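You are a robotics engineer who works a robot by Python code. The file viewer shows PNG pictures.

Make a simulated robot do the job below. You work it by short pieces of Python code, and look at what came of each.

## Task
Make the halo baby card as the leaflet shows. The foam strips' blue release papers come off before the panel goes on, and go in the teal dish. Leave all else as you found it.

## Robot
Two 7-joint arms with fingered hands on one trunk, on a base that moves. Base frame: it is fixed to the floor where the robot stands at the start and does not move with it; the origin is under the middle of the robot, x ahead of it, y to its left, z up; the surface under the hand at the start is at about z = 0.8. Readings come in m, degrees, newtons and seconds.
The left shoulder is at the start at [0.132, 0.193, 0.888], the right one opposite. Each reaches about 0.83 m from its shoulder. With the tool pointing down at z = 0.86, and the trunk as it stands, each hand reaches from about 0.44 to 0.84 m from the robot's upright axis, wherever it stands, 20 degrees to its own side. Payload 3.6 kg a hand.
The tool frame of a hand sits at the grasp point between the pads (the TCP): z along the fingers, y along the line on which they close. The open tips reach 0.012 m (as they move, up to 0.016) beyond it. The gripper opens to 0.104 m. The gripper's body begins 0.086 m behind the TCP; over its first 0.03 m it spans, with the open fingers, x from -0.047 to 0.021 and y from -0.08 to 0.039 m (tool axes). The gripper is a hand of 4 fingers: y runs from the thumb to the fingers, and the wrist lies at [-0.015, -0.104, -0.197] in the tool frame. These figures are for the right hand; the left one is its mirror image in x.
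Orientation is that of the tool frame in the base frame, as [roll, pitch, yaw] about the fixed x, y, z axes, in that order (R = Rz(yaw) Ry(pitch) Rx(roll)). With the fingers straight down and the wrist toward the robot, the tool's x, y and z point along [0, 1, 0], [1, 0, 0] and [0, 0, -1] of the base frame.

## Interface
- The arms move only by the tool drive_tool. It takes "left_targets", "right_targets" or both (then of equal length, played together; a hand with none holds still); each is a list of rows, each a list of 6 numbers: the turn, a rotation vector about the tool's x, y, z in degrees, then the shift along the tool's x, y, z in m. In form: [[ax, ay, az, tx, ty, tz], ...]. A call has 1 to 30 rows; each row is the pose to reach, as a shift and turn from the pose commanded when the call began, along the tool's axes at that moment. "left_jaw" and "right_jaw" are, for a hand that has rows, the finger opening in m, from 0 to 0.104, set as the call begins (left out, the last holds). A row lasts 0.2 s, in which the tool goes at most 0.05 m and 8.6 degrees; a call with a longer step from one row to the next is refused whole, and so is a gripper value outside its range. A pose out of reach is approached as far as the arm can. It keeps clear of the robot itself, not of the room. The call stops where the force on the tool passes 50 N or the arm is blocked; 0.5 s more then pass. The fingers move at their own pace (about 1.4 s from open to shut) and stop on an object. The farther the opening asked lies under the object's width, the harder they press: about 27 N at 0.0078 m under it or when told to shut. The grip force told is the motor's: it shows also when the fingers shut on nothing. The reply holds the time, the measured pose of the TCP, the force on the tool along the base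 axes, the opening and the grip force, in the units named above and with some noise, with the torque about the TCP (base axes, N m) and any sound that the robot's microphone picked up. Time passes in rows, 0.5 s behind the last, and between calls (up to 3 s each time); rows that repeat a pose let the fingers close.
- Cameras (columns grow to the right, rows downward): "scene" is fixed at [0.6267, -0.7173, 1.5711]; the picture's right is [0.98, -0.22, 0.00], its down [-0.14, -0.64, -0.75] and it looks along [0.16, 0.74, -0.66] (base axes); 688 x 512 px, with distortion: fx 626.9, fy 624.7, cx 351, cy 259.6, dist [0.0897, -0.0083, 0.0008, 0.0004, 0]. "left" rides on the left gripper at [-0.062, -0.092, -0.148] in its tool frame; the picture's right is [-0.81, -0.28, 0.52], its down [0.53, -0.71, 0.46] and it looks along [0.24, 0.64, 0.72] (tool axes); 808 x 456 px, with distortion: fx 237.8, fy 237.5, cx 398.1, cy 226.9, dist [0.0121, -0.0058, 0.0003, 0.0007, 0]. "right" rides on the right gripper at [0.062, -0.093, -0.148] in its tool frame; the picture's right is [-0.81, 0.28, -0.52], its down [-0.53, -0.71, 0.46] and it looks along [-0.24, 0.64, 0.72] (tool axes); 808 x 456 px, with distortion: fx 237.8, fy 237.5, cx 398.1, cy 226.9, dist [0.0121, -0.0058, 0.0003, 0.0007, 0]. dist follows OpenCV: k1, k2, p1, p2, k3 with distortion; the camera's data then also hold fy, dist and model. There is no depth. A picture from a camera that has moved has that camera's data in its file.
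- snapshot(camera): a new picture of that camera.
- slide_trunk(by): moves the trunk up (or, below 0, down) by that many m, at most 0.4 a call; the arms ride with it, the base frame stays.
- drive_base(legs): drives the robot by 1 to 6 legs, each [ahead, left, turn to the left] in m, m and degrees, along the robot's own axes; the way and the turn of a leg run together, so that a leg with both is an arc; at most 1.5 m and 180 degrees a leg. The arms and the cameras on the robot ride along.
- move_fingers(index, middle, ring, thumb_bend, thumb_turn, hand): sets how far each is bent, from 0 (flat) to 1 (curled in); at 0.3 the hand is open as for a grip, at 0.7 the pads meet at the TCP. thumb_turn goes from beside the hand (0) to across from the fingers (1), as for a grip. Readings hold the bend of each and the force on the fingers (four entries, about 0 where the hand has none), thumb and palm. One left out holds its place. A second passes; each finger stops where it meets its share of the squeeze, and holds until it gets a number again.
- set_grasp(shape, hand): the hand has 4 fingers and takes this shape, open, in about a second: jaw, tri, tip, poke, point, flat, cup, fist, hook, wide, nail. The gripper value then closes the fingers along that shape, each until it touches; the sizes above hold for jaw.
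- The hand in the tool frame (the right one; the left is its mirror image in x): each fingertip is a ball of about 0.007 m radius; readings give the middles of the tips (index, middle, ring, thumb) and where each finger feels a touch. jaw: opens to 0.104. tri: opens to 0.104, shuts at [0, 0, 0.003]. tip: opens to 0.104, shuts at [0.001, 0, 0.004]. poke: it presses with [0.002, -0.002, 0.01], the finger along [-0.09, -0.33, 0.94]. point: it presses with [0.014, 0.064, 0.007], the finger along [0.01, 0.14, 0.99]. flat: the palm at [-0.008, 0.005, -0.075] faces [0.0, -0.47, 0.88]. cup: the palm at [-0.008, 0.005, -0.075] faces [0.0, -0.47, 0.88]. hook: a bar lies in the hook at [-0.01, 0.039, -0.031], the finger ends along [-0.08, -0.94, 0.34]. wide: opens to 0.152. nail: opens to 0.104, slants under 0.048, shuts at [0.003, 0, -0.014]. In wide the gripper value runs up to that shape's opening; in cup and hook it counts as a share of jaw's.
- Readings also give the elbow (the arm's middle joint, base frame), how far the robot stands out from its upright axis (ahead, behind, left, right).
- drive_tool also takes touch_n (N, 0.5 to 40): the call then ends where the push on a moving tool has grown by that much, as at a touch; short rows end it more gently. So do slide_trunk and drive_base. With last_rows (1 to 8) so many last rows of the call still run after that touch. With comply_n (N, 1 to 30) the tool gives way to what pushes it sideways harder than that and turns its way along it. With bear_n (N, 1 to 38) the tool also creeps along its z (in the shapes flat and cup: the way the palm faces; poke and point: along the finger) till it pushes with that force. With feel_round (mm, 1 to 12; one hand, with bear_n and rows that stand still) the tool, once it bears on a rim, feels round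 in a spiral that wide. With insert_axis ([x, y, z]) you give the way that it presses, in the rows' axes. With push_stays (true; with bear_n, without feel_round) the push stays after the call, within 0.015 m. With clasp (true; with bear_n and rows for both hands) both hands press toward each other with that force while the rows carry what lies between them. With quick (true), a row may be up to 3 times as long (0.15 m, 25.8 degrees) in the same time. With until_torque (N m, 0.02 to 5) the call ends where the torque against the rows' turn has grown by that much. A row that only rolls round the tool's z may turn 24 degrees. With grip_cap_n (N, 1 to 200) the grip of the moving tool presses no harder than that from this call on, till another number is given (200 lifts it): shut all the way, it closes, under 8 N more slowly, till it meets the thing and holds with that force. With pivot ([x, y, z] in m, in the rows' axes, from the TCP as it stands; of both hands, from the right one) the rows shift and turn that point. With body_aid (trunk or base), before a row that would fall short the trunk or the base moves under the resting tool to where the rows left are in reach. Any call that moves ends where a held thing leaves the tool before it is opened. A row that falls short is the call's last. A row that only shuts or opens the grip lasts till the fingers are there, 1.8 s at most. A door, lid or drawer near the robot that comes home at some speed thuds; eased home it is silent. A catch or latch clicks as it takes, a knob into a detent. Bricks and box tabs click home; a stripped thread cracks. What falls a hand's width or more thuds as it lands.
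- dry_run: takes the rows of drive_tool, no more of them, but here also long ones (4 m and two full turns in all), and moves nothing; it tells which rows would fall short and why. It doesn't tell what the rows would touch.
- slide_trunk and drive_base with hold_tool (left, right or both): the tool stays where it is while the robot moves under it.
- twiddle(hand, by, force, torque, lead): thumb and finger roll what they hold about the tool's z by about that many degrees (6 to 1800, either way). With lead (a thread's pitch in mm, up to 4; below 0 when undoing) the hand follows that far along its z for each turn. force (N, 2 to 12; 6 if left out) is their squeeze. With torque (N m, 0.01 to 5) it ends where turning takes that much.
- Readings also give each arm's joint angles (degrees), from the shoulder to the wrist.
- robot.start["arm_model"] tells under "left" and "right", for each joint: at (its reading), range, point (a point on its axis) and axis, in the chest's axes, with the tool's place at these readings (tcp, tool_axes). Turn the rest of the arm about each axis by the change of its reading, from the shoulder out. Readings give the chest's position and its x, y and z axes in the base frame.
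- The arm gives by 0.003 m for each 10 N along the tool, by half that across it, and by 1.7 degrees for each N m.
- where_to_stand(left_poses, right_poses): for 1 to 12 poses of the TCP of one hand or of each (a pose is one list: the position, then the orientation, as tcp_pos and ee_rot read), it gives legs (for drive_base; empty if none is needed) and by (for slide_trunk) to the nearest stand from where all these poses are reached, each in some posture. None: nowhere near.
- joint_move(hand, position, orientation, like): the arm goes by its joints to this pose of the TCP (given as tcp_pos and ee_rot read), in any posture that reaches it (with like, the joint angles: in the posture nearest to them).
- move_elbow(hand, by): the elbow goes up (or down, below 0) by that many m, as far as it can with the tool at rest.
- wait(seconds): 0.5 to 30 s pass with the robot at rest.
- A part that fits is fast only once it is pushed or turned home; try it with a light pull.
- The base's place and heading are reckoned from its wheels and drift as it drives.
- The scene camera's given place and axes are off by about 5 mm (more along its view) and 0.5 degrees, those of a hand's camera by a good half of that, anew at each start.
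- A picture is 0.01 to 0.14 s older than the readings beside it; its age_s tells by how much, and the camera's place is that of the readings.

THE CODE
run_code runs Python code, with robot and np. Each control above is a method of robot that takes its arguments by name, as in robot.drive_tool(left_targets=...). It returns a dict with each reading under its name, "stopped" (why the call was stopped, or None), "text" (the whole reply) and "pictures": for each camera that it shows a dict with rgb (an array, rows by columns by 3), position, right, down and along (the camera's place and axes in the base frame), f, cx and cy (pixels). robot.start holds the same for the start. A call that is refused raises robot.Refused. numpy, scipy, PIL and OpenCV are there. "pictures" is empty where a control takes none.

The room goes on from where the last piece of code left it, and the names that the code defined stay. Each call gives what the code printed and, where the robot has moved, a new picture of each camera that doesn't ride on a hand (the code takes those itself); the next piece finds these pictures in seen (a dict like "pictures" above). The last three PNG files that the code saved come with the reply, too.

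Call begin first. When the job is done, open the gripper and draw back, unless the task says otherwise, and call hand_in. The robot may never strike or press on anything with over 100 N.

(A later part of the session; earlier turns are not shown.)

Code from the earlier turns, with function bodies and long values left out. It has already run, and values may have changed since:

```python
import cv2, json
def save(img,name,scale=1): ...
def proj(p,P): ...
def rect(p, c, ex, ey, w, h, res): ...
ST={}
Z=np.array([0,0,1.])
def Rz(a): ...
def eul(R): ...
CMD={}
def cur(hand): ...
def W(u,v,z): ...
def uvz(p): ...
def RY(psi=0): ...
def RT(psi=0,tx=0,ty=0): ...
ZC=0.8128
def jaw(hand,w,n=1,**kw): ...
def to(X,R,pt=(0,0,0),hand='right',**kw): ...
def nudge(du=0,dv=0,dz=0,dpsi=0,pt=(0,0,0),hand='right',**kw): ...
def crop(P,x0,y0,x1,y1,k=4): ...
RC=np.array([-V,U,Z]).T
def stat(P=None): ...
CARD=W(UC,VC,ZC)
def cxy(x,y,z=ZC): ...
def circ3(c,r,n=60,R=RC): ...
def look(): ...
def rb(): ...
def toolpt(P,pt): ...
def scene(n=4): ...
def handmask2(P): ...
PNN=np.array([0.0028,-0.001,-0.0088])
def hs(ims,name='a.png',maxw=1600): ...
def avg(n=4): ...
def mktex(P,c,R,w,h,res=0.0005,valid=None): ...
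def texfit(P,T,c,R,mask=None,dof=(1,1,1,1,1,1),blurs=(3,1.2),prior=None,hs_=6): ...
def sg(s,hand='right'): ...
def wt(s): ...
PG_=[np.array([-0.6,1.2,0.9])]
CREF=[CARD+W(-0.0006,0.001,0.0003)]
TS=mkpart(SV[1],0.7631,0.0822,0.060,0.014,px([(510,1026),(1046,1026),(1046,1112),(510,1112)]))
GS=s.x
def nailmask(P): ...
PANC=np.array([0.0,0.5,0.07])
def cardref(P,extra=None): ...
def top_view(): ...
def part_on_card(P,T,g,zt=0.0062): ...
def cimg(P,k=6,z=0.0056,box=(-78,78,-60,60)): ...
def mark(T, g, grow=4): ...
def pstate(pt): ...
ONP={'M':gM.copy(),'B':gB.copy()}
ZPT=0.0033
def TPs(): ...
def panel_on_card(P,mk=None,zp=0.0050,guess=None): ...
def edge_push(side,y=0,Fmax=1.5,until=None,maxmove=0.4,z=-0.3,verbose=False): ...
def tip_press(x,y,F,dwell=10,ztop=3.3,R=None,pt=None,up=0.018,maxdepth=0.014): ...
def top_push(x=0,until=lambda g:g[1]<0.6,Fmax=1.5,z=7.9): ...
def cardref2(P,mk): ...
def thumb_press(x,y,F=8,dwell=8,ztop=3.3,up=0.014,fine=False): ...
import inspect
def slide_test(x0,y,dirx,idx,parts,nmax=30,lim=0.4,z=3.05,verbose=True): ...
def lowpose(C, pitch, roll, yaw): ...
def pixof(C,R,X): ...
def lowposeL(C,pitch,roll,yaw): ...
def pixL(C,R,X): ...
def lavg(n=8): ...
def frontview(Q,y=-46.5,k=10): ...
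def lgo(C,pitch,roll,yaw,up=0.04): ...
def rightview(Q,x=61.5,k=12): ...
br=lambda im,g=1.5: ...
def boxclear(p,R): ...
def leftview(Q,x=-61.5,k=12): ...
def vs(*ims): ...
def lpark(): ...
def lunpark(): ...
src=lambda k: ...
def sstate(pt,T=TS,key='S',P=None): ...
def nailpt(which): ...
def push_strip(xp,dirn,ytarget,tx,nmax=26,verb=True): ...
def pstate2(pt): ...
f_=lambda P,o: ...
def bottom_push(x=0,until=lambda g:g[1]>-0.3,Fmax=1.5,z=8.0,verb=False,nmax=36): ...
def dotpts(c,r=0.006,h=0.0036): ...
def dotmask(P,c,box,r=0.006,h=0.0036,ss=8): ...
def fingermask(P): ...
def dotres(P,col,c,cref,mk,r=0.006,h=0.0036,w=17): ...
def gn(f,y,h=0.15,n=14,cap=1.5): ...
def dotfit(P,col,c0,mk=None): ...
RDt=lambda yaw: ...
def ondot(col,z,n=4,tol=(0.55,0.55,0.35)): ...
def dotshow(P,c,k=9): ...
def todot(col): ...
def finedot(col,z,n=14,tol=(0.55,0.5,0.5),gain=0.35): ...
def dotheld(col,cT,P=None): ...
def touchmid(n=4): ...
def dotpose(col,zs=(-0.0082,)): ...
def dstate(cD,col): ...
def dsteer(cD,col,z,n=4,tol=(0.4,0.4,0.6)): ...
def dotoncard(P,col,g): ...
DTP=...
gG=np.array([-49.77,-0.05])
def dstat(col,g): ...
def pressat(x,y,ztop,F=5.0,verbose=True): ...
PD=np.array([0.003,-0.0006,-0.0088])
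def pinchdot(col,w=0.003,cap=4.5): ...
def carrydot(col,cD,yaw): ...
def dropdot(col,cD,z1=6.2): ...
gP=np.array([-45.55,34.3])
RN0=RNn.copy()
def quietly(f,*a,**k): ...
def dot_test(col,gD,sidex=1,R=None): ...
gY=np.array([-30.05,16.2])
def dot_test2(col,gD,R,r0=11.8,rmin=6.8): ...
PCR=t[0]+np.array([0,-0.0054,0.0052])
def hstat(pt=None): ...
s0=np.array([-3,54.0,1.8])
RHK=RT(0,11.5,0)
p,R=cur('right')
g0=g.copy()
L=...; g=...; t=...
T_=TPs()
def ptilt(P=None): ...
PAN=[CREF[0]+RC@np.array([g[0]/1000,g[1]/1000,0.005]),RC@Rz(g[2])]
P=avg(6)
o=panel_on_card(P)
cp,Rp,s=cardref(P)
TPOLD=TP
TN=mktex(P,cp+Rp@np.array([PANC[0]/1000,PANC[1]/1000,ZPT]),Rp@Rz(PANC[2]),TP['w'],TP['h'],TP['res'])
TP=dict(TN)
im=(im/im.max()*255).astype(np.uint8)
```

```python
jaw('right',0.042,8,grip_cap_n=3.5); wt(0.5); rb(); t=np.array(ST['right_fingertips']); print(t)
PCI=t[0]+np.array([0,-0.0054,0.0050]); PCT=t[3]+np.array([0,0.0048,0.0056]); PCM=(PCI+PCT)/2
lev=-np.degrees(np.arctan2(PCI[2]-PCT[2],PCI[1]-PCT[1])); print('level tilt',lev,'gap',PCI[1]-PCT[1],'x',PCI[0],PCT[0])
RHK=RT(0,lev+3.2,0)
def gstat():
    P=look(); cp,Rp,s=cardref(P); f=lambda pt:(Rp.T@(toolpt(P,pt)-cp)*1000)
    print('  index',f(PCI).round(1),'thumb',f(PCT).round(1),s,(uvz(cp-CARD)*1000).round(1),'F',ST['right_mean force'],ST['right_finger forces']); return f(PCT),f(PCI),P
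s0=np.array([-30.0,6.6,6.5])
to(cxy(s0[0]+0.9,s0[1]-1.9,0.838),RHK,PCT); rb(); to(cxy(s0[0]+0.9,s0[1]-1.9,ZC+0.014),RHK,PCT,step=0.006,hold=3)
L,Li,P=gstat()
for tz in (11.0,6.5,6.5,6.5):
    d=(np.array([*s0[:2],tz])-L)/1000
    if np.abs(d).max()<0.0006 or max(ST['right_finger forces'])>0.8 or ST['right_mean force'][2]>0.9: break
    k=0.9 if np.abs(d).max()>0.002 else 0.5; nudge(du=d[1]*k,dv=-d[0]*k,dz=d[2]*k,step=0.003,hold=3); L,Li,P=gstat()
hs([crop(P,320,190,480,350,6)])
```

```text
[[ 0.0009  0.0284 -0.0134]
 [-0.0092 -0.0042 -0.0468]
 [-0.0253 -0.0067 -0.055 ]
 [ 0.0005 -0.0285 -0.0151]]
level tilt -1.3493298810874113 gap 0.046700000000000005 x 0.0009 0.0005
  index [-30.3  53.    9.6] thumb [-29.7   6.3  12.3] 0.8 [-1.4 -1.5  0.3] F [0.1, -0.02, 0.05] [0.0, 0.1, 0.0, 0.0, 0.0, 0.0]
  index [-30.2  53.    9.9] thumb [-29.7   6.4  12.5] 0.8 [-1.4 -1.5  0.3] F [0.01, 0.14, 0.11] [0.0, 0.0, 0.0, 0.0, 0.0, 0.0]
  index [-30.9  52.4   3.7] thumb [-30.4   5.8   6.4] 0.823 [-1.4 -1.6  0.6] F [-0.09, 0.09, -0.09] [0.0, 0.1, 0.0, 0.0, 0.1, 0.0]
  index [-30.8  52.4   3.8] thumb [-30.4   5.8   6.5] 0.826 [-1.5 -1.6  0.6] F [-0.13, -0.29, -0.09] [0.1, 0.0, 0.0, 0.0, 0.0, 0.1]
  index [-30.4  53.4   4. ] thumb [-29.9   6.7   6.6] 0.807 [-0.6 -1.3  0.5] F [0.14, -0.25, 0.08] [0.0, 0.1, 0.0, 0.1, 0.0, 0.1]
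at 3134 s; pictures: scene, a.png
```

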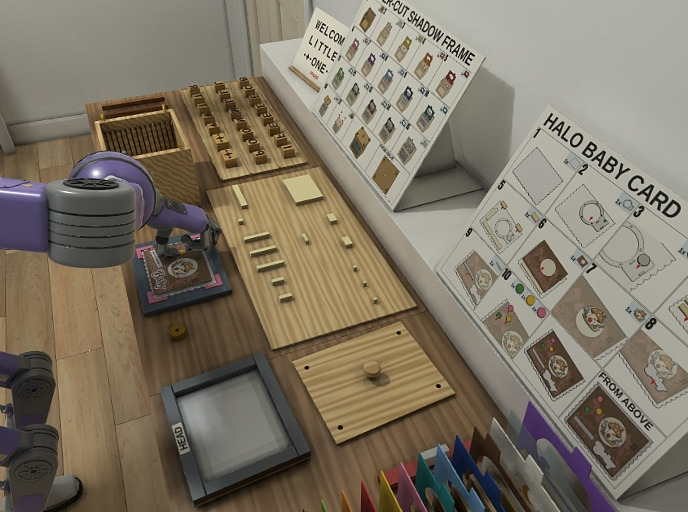

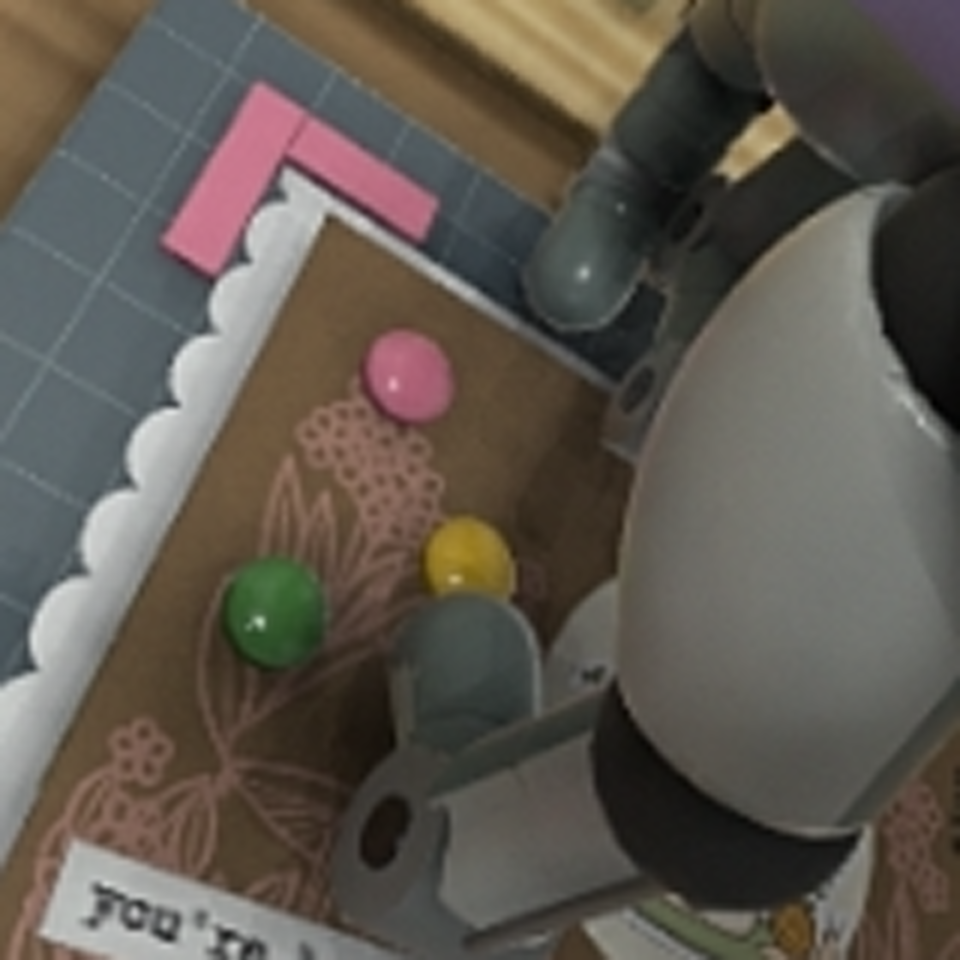

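```python
for i in range(8):
    nudge(dz=-0.0004,hold=3); L,Li,P=gstat()
    if max(ST['right_finger forces'])>0.4 or ST['right_mean force'][2]>0.8: break
r=jaw('right',0.031,10,grip_cap_n=3.5); stat(); nudge(hold=4); stat(); L,Li,P=gstat()
cp,Rp,s=cardref(P); PAN=[cp+Rp@np.array([0,0.0005,ZPT]),Rp@Rz(PANC[2])]
def ptilt(P=None):
    P=P or look(); c,R,sc,fr=texfit(P,TP,PAN[0],PAN[1],nailmask(P),blurs=(4,2,1.2))
    if sc>0.6: PAN[0],PAN[1]=c,R
    Lc=R.T@(toolpt(P,PCM)-c)*1000; print('  panel',(RC.T@(c-CARD)*1000).round(1),eul(RC.T@R).round(1),sc,'grip on panel',Lc.round(1),ST['right_mean force'],ST['right_finger forces'],ST['right_grip_width']); return c,R,Lc,P
o=ptilt(P)
```

```text
index [-30.4  53.3   4. ] thumb [-29.9   6.7   6.6] 0.808 [-0.6 -1.3  0.5] F [0.1, 0.27, -0.03] [0.0, 0.0, 0.0, 0.1, 0.1, 0.0]
  index [-30.2  53.3   3.1] thumb [-29.8   6.7   5.7] 0.817 [-1.6 -1.5  1.4] F [0.05, -0.46, 0.9] [0.1, 0.0, 0.0, 0.0, 1.5, 0.0]
w 0.0343 ff [6.0, 0.1, 0.1, 0.0, 4.9, 0.0] F [-0.26, -0.16, 1.27] touch [[0.0009, 0.0207, -0.0084], [0.0011, -0.0191, -0.0076]] 
w 0.0343 ff [6.0, 0.0, 0.0, 0.0, 4.8, 0.1] F [-0.16, 0.04, 1.26] touch [[0.0011, 0.02, -0.0083], [0.0005, -0.0203, -0.0088]] 
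  index [-29.5  53.1   3.2] thumb [-29.6   6.4   5.8] 0.838 [-1.  -1.3  1.5] F [-0.16, 0.04, 1.26] [6.0, 0.0, 0.0, 0.0, 4.8, 0.1]
  panel [ 1.2 -0.5  4.7] [-0.8  0.   0.8] 0.837 grip on panel [-29.4  29.2   1.7] [-0.16, 0.04, 1.26] [6.0, 0.0, 0.0, 0.0, 4.8, 0.1] 0.0343
at 3140 s; pictures: scene
```

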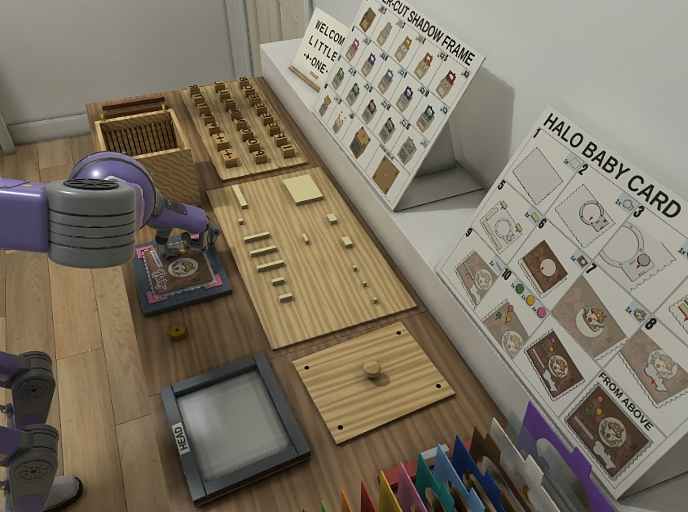

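```python
def lift(dz,n):
    for i in range(n):
        r=nudge(dz=dz,hold=2); PAN[0]=PAN[0]+Z*dz*0.8; o=ptilt()
        if r['stopped']: print(r['stopped']); break
    return o,r
o,r=lift(0.0012,5); stat()
Q=scene(4); hs([crop(o[3],320,190,480,350,5),crop(Q,120,210,240,330,6)])
```

```text
panel [ 1.2 -0.6  4.7] [-0.7  0.   0.8] 0.838 grip on panel [-29.4  29.2   1.7] [0.24, -0.29, 0.78] [6.0, 0.0, 0.0, 0.1, 4.3, 0.0] 0.034
!! stopped: stopped in row 3 (right hand): the held thing left the tool; the commanded pose is now the measured one err 0.0011 0.3
  panel [ 0.7 -5.   3.4] [-0.6 -0.1  1.3] 0.805 grip on panel [-29.7  33.6   3.7] [-0.03, -0.18, -0.25] [0.6, 0.0, 0.0, 0.1, 0.0, 0.0] 0.0302
stopped in row 3 (right hand): the held thing left the tool; the commanded pose is now the measured one
w 0.0302 ff [0.6, 0.0, 0.0, 0.1, 0.0, 0.0] F [-0.03, -0.18, -0.25] touch [[0.0058, 0.018, -0.0062]]
at 3142 s; pictures: scene, a.png
```

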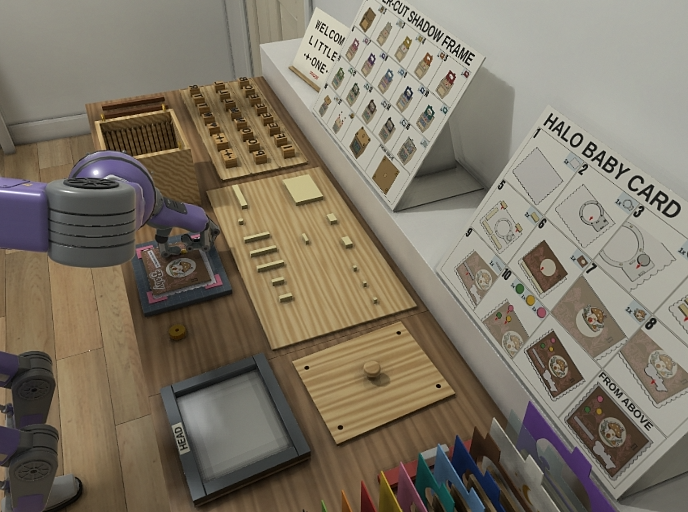

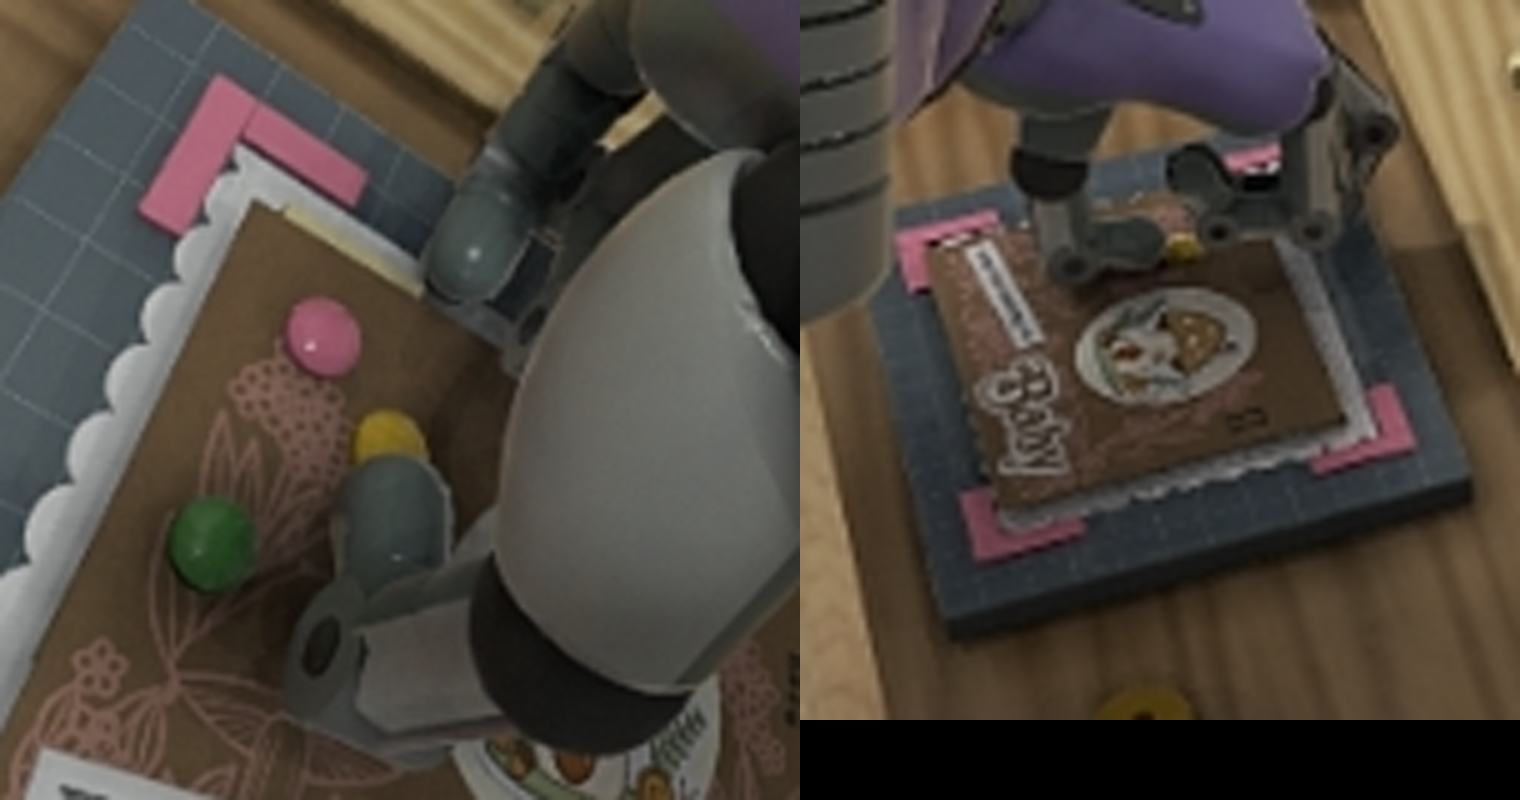

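```python
CMD.clear(); rb(); nudge(dz=0.003,step=0.0015); nudge(dz=0.02,step=0.007); to(cxy(20,30,0.85),RY(0),PD); jaw('right',0.016,6,grip_cap_n=4)
PG_[0]=np.array([0.7,-5.5,1.2]); P=top_view(); o=panel_on_card(P); print(o[:3])
old=CREF[0]; CREF[0]=CARD+W(o[0][1]/1000-0.0005,-o[0][0]/1000,0)
print(dotoncard(P,'yellow',gY),dotoncard(P,'pink',gP),dotoncard(P,'green',gG)); CREF[0]=old
save(rect(P,o[3],o[4][:,0],-o[4][:,1],0.17,0.14,0.001/8),'a.png')
```

```text
(array([ 0.35, -4.65,  1.52]), 0.991, 239)
(array([-30.14,  23.52]), 0.986, 1.0, 0.997) (array([-46.06,  34.3 ]), 0.756, 1.0, 0.993) (array([-49.79,  -0.04]), 0.993, 1.0, 0.992)
at 3148 s; pictures: scene, a.png
```

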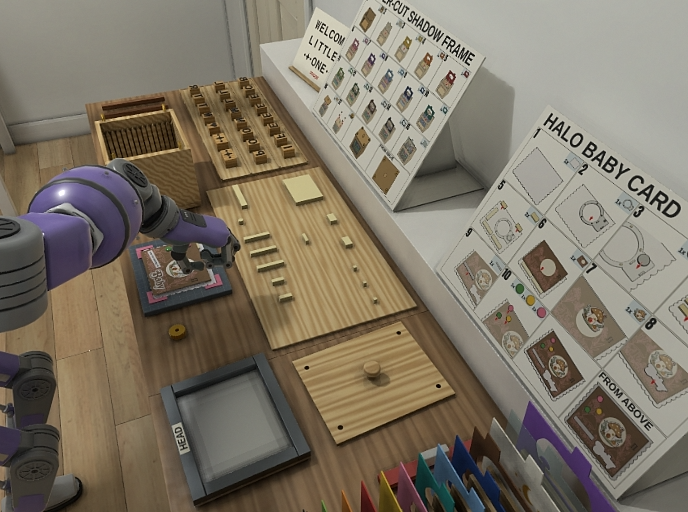

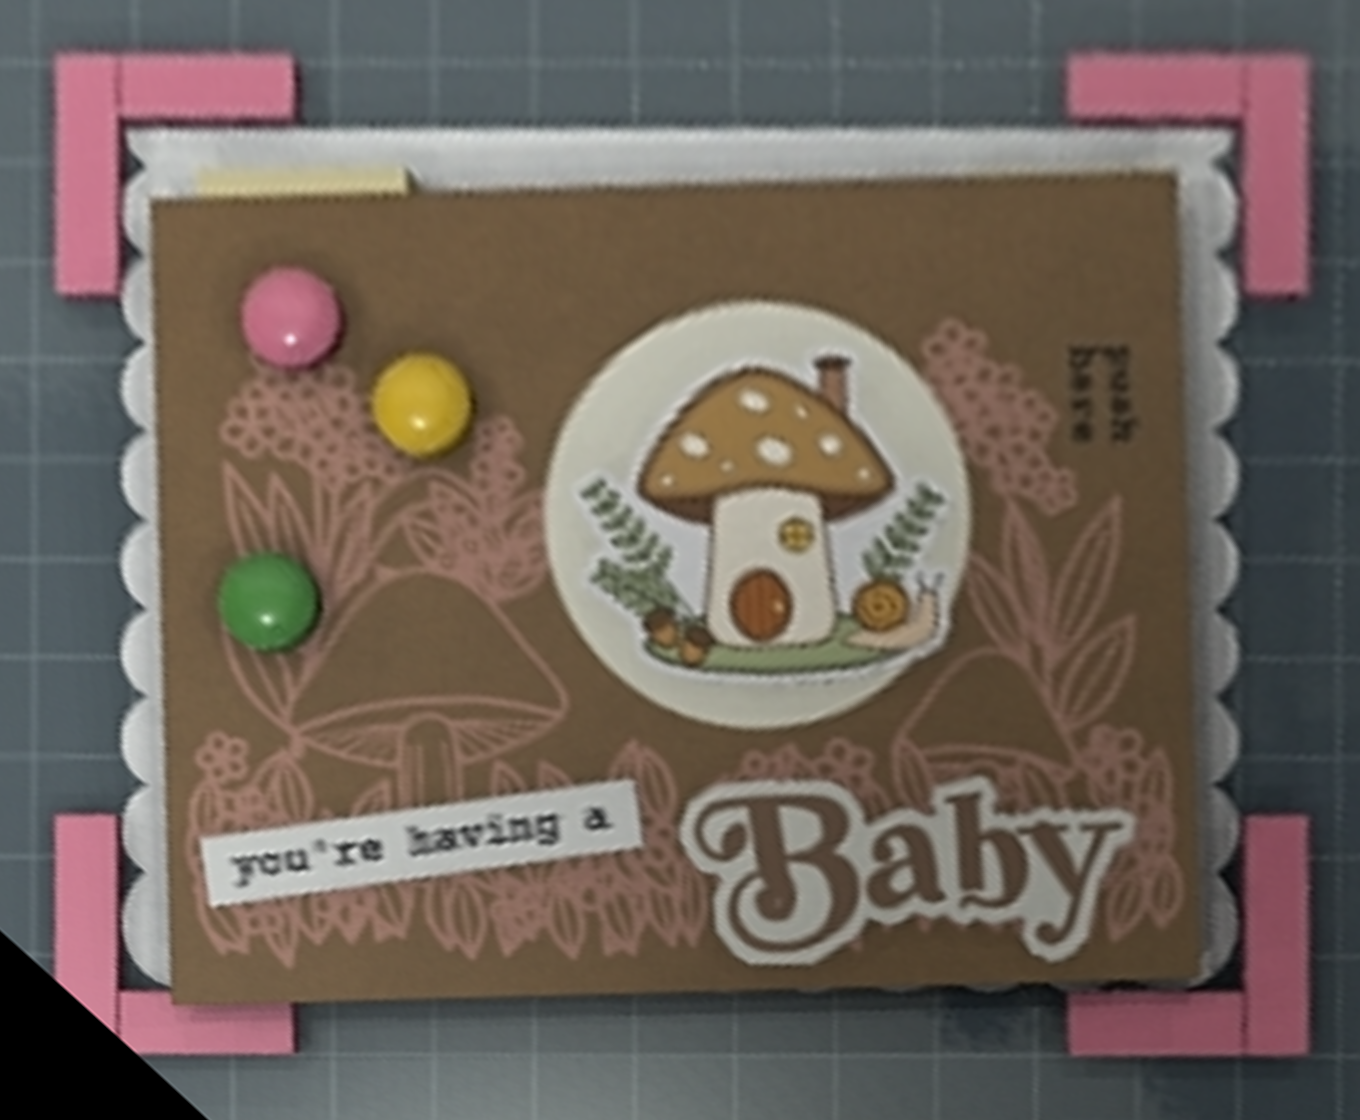

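```python
def pxy(x,y,z=ZC):
    g=PG_[0]; q=Rz(g[2]-PANC[2])@np.array([x-PANC[0],y-PANC[1],0]); return cxy(g[0]+q[0],g[1]+q[1],z)
def cardref(P,extra=None):
    m=nailmask(P)
    if extra is not None: cv2.fillPoly(m,[proj(P,extra).round().astype(np.int32)],1); m=cv2.dilate(m,np.ones((5,5),np.uint8))
    g=PG_[0]; c=CREF[0]+RC@np.array([g[0]/1000,g[1]/1000,ZPT])
    c,R,sc,fr=texfit(P,TP,c,RC@Rz(g[2]),m,dof=(1,1,1,0,0,1))
    Rc=R@Rz(-PANC[2]); cc=c-Rc@np.array([PANC[0]/1000,PANC[1]/1000,ZPT])
    return cc,Rc,sc
def dotoncard(P,col,g):
    cc,Rc,s=cardref(P,circ3(pxy(g[0],g[1],ZC+ZPT),0.010,12))
    c,sc,vis=dotfit(P,col,cc+Rc@np.array([g[0]/1000,g[1]/1000,ZPT])); return (Rc.T@(c-cc)*1000)[:2].round(2),sc,vis,s
SRC_PRESSAT=inspect.getsource(pressat).replace('cxy(','pxy('); exec(SRC_PRESSAT)
gY=np.array([-30.1,23.5]); 
for gd in (gY,[-30.1,20]): mark(DTP,[*gd,0],grow=5)
jaw('right',0.001,9,grip_cap_n=4); rb()
RNn=RT(-12,-2.2,0); pressat(-30.1,23.7,7.0); RNn=RN0
to(cxy(0,20,0.85),RY(0),PD); P=top_view(); print(panel_on_card(P)[:3],dotoncard(P,'yellow',gY))
```

```text
press (-30.1, 23.7) tip [-29.8  24.1   5.7] 0.868 F [-0.18, -0.99, 6.63] [0.28, 0.47, -0.06, -0.22, 0.05, 1.39, 2.74, 3.04, 4.69, 6.47] touch [array([-28.5,  42.3,   6.4])] None
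(array([ 0.27, -4.75,  1.48]), 0.996, 235) (array([-29.92,  23.43]), 0.985, 1.0, 0.997)
at 3174 s; pictures: scene
```

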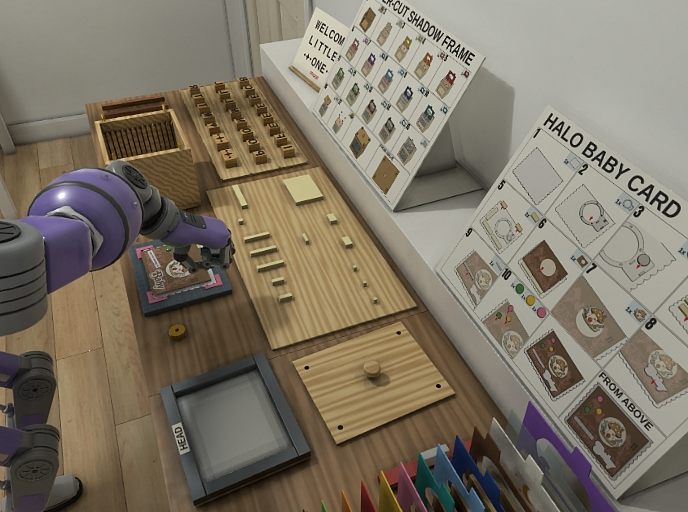

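```python
jaw('right',0.018,6); wt(0.5); rb(); t=np.array(ST['right_fingertips']); PCI=t[0]+np.array([0,-0.0054,0.0050]); RYD=RT(-5,-1.2,0)
def ystat():
    P=look(); o=panel_on_card(P); cp,Rp,s=cardref(P,circ3(pxy(*gY,ZC+ZPT),0.010,12)); L=Rp.T@(toolpt(P,PCI)-cp)*1000
    c,sc,vis=dotfit(P,'yellow',cp+Rp@np.array([gY[0]/1000,gY[1]/1000,ZPT])); dd=(Rp.T@(c-cp)*1000)[:2]
    print('  crease',L.round(1),'panel',o[0],o[1],s,'dot',dd.round(2),sc,vis,'F',ST['right_mean force'],max(ST['right_finger forces'])); return L,o[0],dd,sc,P
s0=np.array([-29.3,33.5,5.9]); gY=np.array([-29.9,23.4])
to(pxy(s0[0],s0[1],0.836),RYD,PCI); rb(); to(pxy(s0[0],s0[1],ZC+0.013),RYD,PCI,step=0.006,hold=3); L,g,dd,sc,P=ystat()
for tz in (11.5,6.2,5.9,5.9,5.9):
    d=(np.array([*s0[:2],tz])-L)/1000
    if (np.abs(d).max()<0.0006 and tz<7) or max(ST['right_finger forces'])>0.8 or ST['right_mean force'][2]>0.9: break
    k=0.9 if np.abs(d).max()>0.002 else 0.5; nudge(du=d[1]*k,dv=-d[0]*k,dz=d[2]*k,step=0.003,hold=3); L,g,dd,sc,P=ystat()
g0,d0=g.copy(),dd.copy(); print('--- push')
for i in range(16):
    nudge(du=-0.0005,dz=float(np.clip(5.9-L[2],-0.5,0.5))*0.0003,hold=3); L,g,dd,sc,P=ystat()
    if g[1]-g0[1]<-0.5 or dd[1]-d0[1]<-0.8 or np.linalg.norm(ST['right_mean force'])>2: break
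hs([crop(P,340,210,450,320,7)])
```

```text
crease [-28.2  33.8  12.5] panel [ 0.9  -4.77  1.52] 0.771 0.79 dot [-30.89  23.58] 0.91 0.9 F [0.14, -0.01, -0.07] 0.1
  crease [-28.2  33.7  12.6] panel [ 0.89 -4.74  1.53] 0.77 0.787 dot [-30.69  23.42] 0.906 0.89 F [-0.1, -0.06, -0.28] 0.1
  crease [-28.9  32.9   6.9] panel [ 0.82 -4.69  1.57] 0.82 0.844 dot [-30.95  23.63] 0.923 0.97 F [0.31, -0.21, 0.24] 0.0
  crease [-28.9  33.    7.1] panel [ 0.84 -4.7   1.59] 0.818 0.843 dot [-30.97  23.59] 0.921 0.97 F [-0.23, -0.01, 0.16] 0.1
  crease [-29.9  33.4   6.2] panel [ 0.91 -4.66  1.57] 0.837 0.857 dot [-30.93  23.49] 0.888 0.94 F [0.03, -0.08, 0.38] 0.3
--- push
  crease [-29.9  33.4   6.2] panel [ 0.96 -4.71  1.55] 0.837 0.857 dot [-30.77  23.43] 0.897 0.93 F [-0.04, -0.02, 0.15] 0.1
  crease [-29.1  32.1   5.9] panel [ 0.96 -4.63  1.61] 0.829 0.855 dot [-30.97  23.62] 0.94 0.99 F [-0.26, 0.04, 0.01] 0.2
  crease [-29.2  32.1   6. ] panel [ 1.02 -4.63  1.61] 0.825 0.853 dot [-31.09  23.61] 0.931 0.99 F [-0.32, -0.02, 0.31] 0.2
  crease [-29.1  32.2   5.5] panel [ 1.07 -4.61  1.63] 0.825 0.856 dot [-30.98  23.54] 0.937 0.99 F [0.32, -0.12, 1.73] 1.7
  crease [-29.2  31.4   5.9] panel [ 0.91 -4.71  1.61] 0.836 0.864 dot [-30.85  23.68] 0.941 0.99 F [0.35, -0.42, 2.43] 1.5
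at 3188 s; pictures: scene, a.png
```

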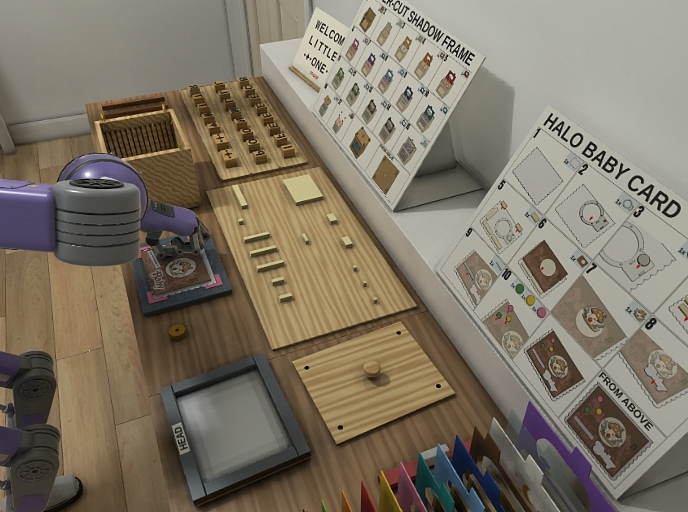

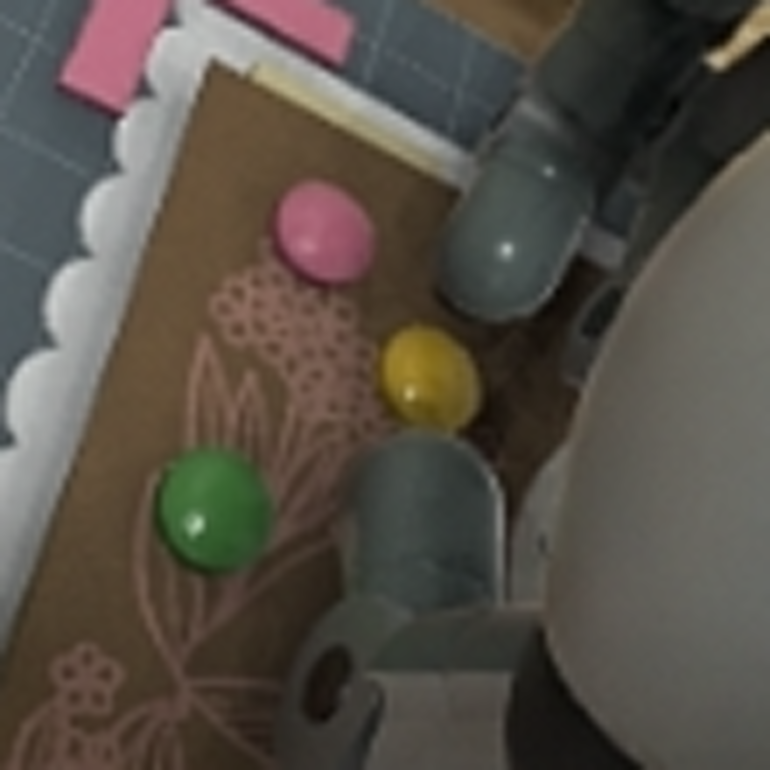

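```python
nudge(dz=0.0009,hold=3); L,g,dd,sc,P=ystat(); g0,d0=g.copy(),dd.copy()
for i in range(30):
    f=ST['right_mean force'][2]
    nudge(du=-0.0005,dv=float(np.clip(L[0]-dd[0]-0.3,-1,1))*0.0002,dz=0.0003 if f>0.8 else float(np.clip(6.6-L[2],-0.5,0.5))*0.0003,hold=3); L,g,dd,sc,P=ystat()
    if sc>0.8: gY=dd.copy()
    if g[1]-g0[1]<-0.6 or dd[1]<17.0 or np.linalg.norm(ST['right_mean force'])>3: break
hs([crop(P,340,210,450,320,7)])
```

```text
crease [-29.5  31.3   6.7] panel [ 0.99 -4.71  1.61] 0.826 0.858 dot [-30.95  23.44] 0.947 1.0 F [-0.24, 0.32, 0.96] 0.2
  crease [-29.7  30.5   7.2] panel [ 0.96 -4.72  1.63] 0.827 0.857 dot [-30.99  23.37] 0.946 1.0 F [-0.09, 0.17, -0.37] 0.1
  crease [-29.6  30.5   7.1] panel [ 0.96 -4.7   1.65] 0.828 0.857 dot [-30.98  23.39] 0.941 1.0 F [0.17, -0.21, 0.28] 0.1
  crease [-30.2  29.5   6.3] panel [ 0.99 -4.72  1.57] 0.815 0.854 dot [-30.98  23.43] 0.935 1.0 F [-0.05, -0.05, 0.11] 0.0
  crease [-30.3  29.4   7.5] panel [ 0.77 -4.73  1.6 ] 0.821 0.854 dot [-30.93  23.38] 0.938 1.0 F [0.15, 0.51, 0.03] 0.1
  crease [-30.5  28.6   6.1] panel [ 1.02 -4.71  1.54] 0.794 0.85 dot [-30.78  23.  ] 0.947 1.0 F [-0.08, -0.12, -0.08] 0.1
  crease [-30.5  28.6   6.1] panel [ 0.99 -4.71  1.51] 0.797 0.852 dot [-30.78  22.96] 0.947 1.0 F [0.09, -0.14, 0.26] 0.1
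  crease [-30.4  28.7   6.1] panel [ 0.95 -4.7   1.52] 0.796 0.851 dot [-30.72  22.96] 0.943 1.0 F [0.06, 0.57, -0.03] 0.1
  crease [-29.7  27.3   7.2] panel [ 0.75 -4.74  1.59] 0.797 0.853 dot [-30.53  23.09] 0.953 1.0 F [0.31, -0.12, 0.15] 0.1
  crease [-29.8  27.1   7.2] panel [ 0.62 -5.19  2.  ] 0.804 0.858 dot [-30.53  22.97] 0.954 1.0 F [0.24, 0.08, 0.0] 0.0
  crease [-29.7  27.1   7. ] panel [ 0.71 -5.22  1.99] 0.805 0.859 dot [-30.5   22.94] 0.957 1.0 F [0.14, -0.23, 0.04] 0.1
  crease [-29.7  27.1   7.1] panel [ 0.73 -5.2   1.99] 0.804 0.859 dot [-30.53  22.92] 0.955 1.0 F [0.15, -0.01, -0.31] 0.1
  crease [-29.9  27.1   6.2] panel [ 0.59 -5.99  2.42] 0.81 0.858 dot [-30.71  23.11] 0.963 0.99 F [0.24, 0.13, -0.41] 0.1
at 3200 s; pictures: scene, a.png
```

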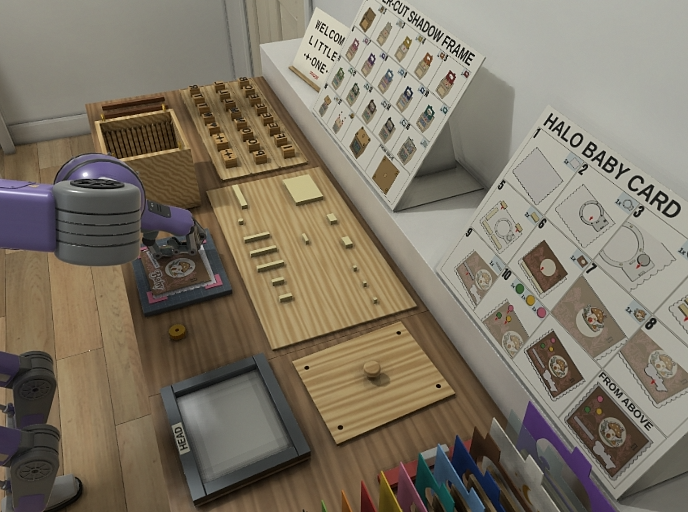

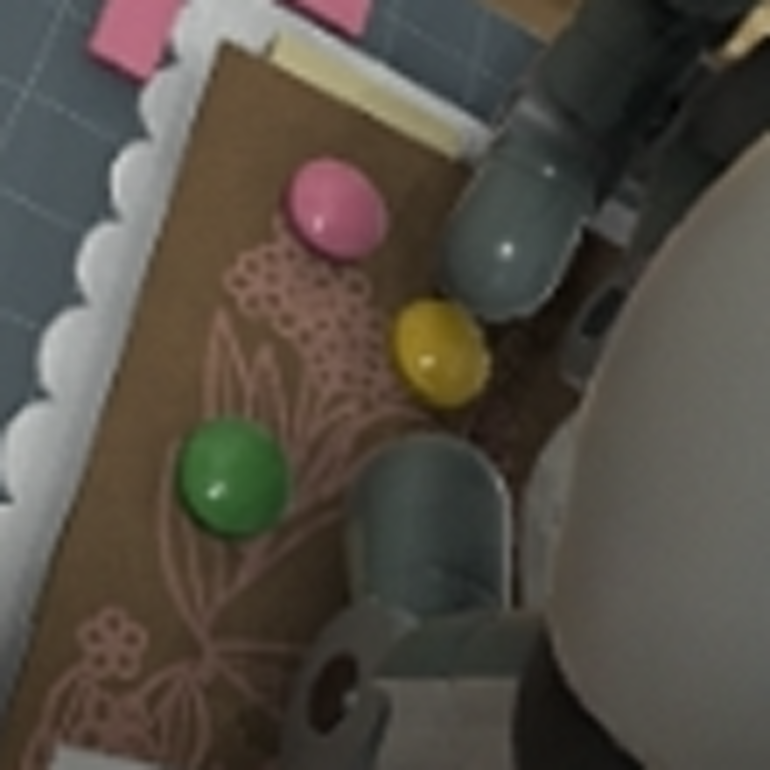

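```python
nudge(du=0.002,hold=2); nudge(dz=0.018,step=0.006); to(cxy(0,20,0.85),RY(0),PD); P=top_view(); o=panel_on_card(P); print(o[:3],dotoncard(P,'yellow',gY))
```

```text
(array([ 0.04, -6.05,  2.28]), 0.995, 223) (array([-29.93,  23.44]), 0.984, 1.0, 0.996)
at 3204 s; pictures: scene
```

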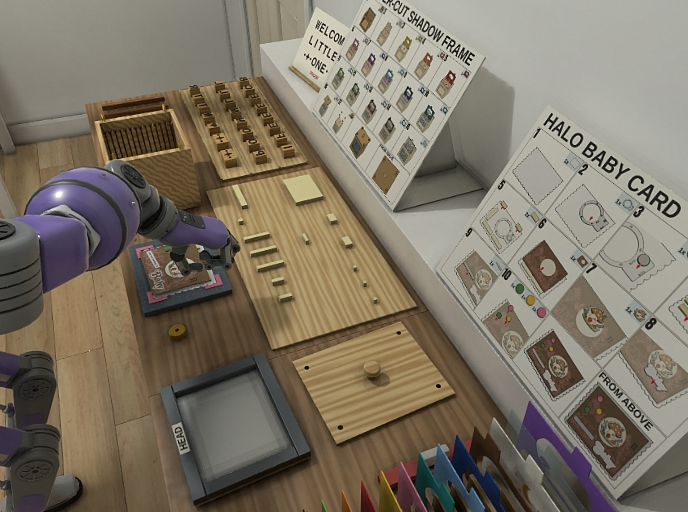

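```python
to(W(0.565,0.02,0.875),RY(0)); sg('tip'); CMD.clear(); wt(1.0); jaw('right',0.05,4,grip_cap_n=12); rb()
bottom_push(-17,until=lambda g:g[1]>-1.2 or g[2]<0.0,z=8.7)
P=top_view(); o=panel_on_card(P,handmask2(P)); print(o[:3])
```

```text
bottom push: tip [-16.5 -55.6   8.9] panel [ 1.33 -0.68  0.28] moved [ 1.13  5.08 -2.11] force 0.1 [0.0, 0.09, 0.08]
(array([ 1.02, -1.05,  0.24]), 0.995, 305)
at 3235 s; pictures: scene
```

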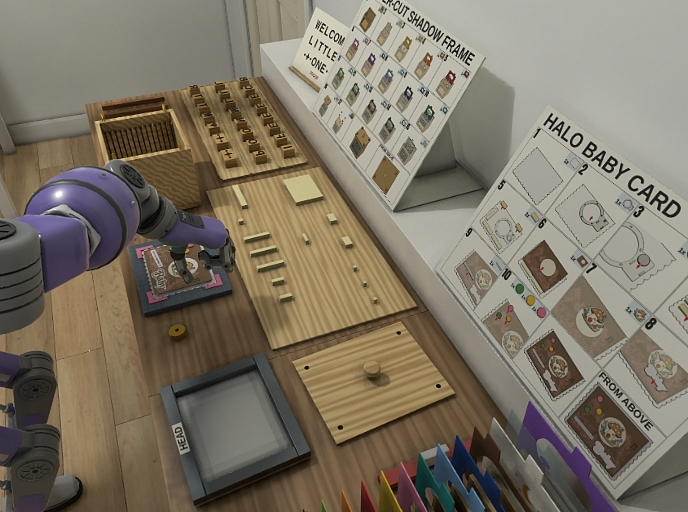

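```python
P=top_view(); print(panel_on_card(P)[:3]); 
im=cimg(P,8,z=0.0037); hs([im])
print(part_on_card(P,TS,GS,zt=0.0041))
print(dotoncard(P,'yellow',(-29.9,23.4)))
```

```text
(array([ 1.01, -1.03,  0.24]), 0.995, 306)
(array([-31.64, -30.06,   6.34]), 0.993, 0.49, 0.996)
(array([-29.94,  23.31]), 0.987, 1.0, 0.996)
at 3235 s; pictures: scene, a.png
```

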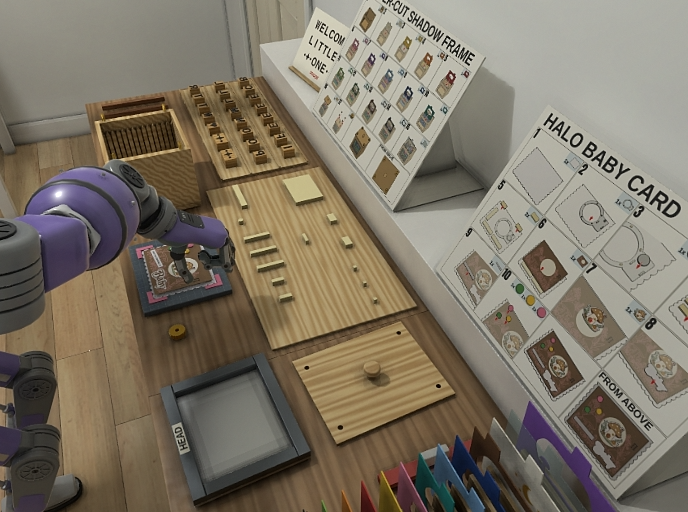

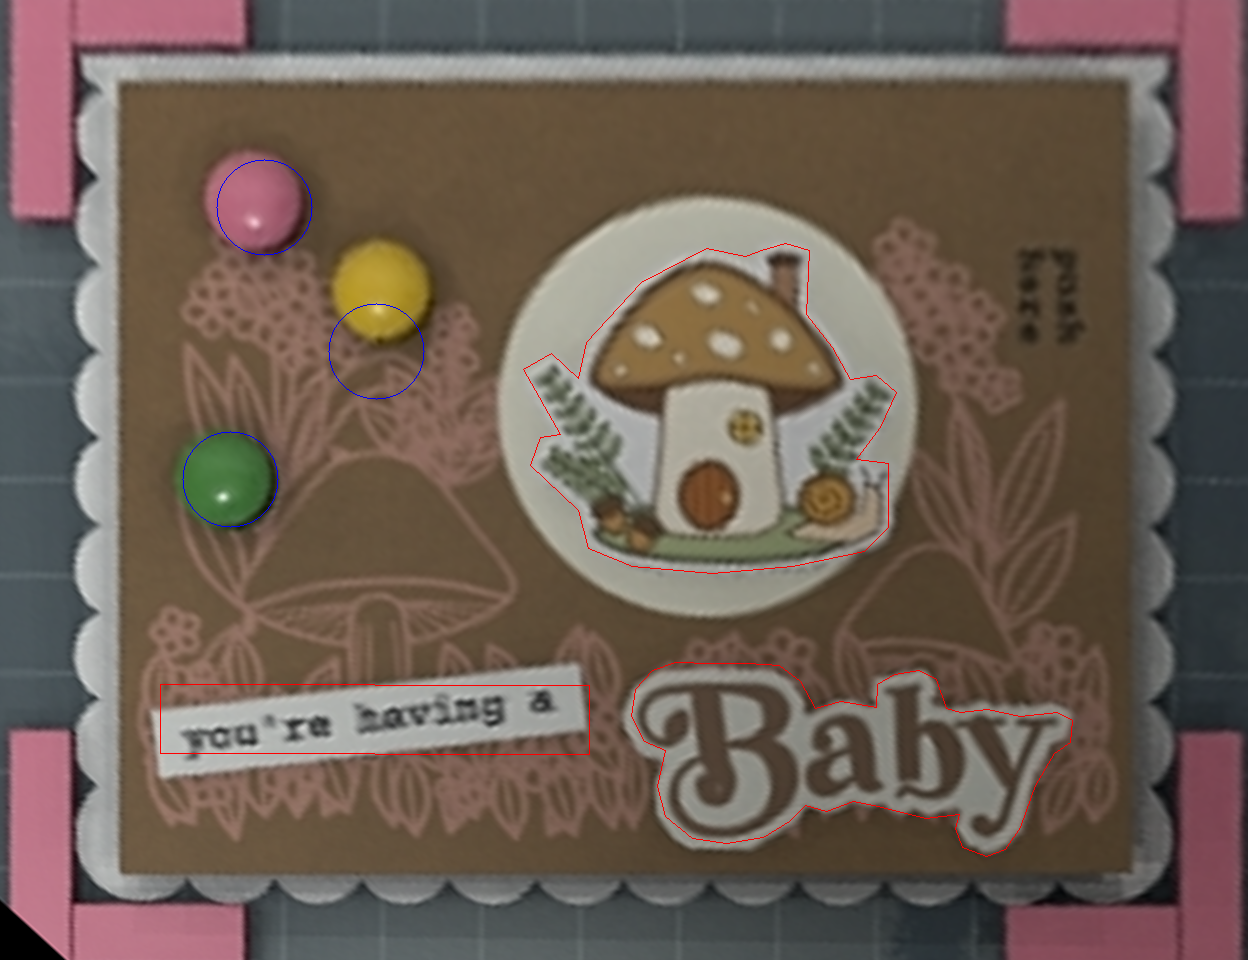

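```python
TPV1=TP['valid'].copy()
for a in (0,3,6.3): mark(TS,np.array([GS[0],GS[1],a]),grow=5)
mark(TS,ONP['S'],grow=5)
P=avg(3); print(panel_on_card(P)[:3],cardref(P)[2],TP['valid'].mean())
to(W(0.565,0.02,0.875),RY(0)); sg('nail'); CMD.clear(); wt(1.5); jaw('right',0.016,9,grip_cap_n=4); rb(); print(ST['right_fingertips'])
gS=ONP['S'].copy(); RS=RT(gS[2]+PG_[0][2]+eul(RC)[2]-10.2+90 if False else gS[2]+0.2,-2.2,0)
print('card x axis',RC[:,0],'tool x',RS[:,0], np.degrees(np.arccos(-RC[:,0]@RS[:,0])))
to(pxy(gS[0],gS[1],0.836),RS,PNN); rb(); to(pxy(gS[0],gS[1],ZC+0.012),RS,PNN,step=0.006,hold=3)
L,g=sstate(PNN)
P=look(); hs([crop(P,320,190,480,350,6)])
```

```text
(array([ 1.02, -1.03,  0.24]), 0.996, 306) 0.996 0.8140243902439024
[[0.0023, 0.0163, -0.014], [-0.0087, -0.0025, -0.0477], [-0.0253, -0.0067, -0.0551], [0.003, -0.0161, -0.0149]]
card x axis [ 0.1771 -0.9842 -0.    ] tool x [-0.2876  0.9577  0.    ] 6.516242138193438
  tip [-31.7 -29.7  11.7] part [-31.97 -29.89   5.88] 0.975 0.21 ref 0.75 [-0.9 -0.1  0.6] F [-0.02, -0.01, 0.14] 0.0 0.0
at 3245 s; pictures: scene, a.png
```

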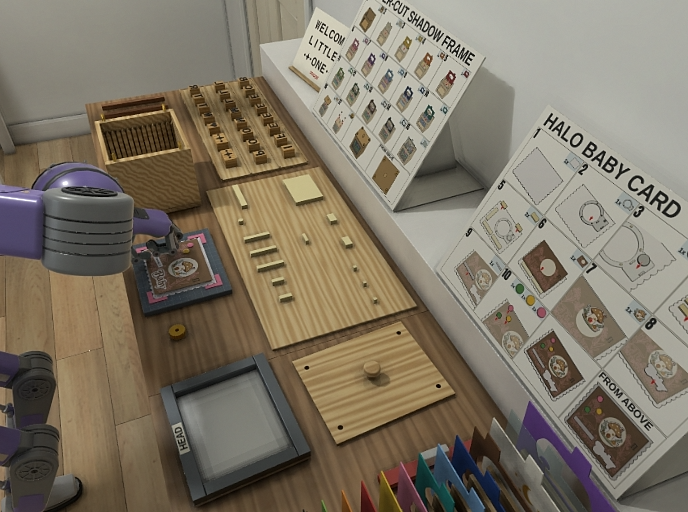

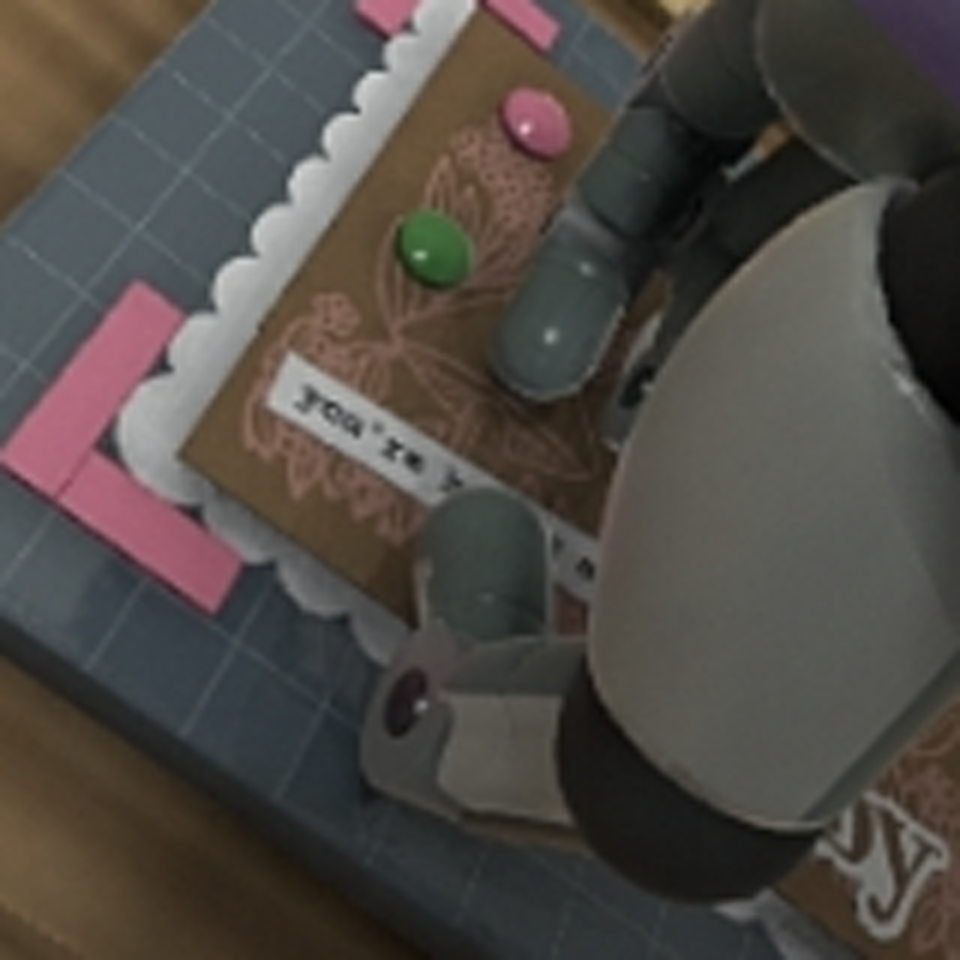

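```python
P=avg(3); TPN=TP
def tv(T):
    im=np.exp(T['t']); im=(im/im.max()*255).astype(np.uint8); im[~T['valid']]//=3; return cv2.resize(np.dstack([im]*3),None,fx=3,fy=3)
for T in (TPN,TPOLD):
    TP=T; sstate(PNN,P=P); print(panel_on_card(P)[:3])
TP=TPN
hs([tv(TPN),tv(TPOLD)])
cp,Rp,s=cardref(P); im=rect(P,cp+Rp@np.array([0,0,ZPT]),Rp[:,0],-Rp[:,1],0.15,0.12,0.001/6); save(im,'b.png')
```

```text
tip [-31.5 -29.6  11.5] part [-31.84 -29.94   5.92] 0.975 0.21 ref 0.752 [-1.1  0.1  0.8] F [-0.02, -0.01, 0.14] 0.0 0.0
(array([ 1.52, -1.07,  0.83]), 0.737, 114)
  tip [-31.6 -30.1  12.2] part [-31.68 -29.99   6.29] 0.975 0.21 ref 0.92 [-0.7 -0.2  0.2] F [-0.02, -0.01, 0.14] 0.0 0.0
(array([ 0.93, -1.12,  0.37]), 0.912, 116)
at 3245 s; pictures: a.png, b.png
```

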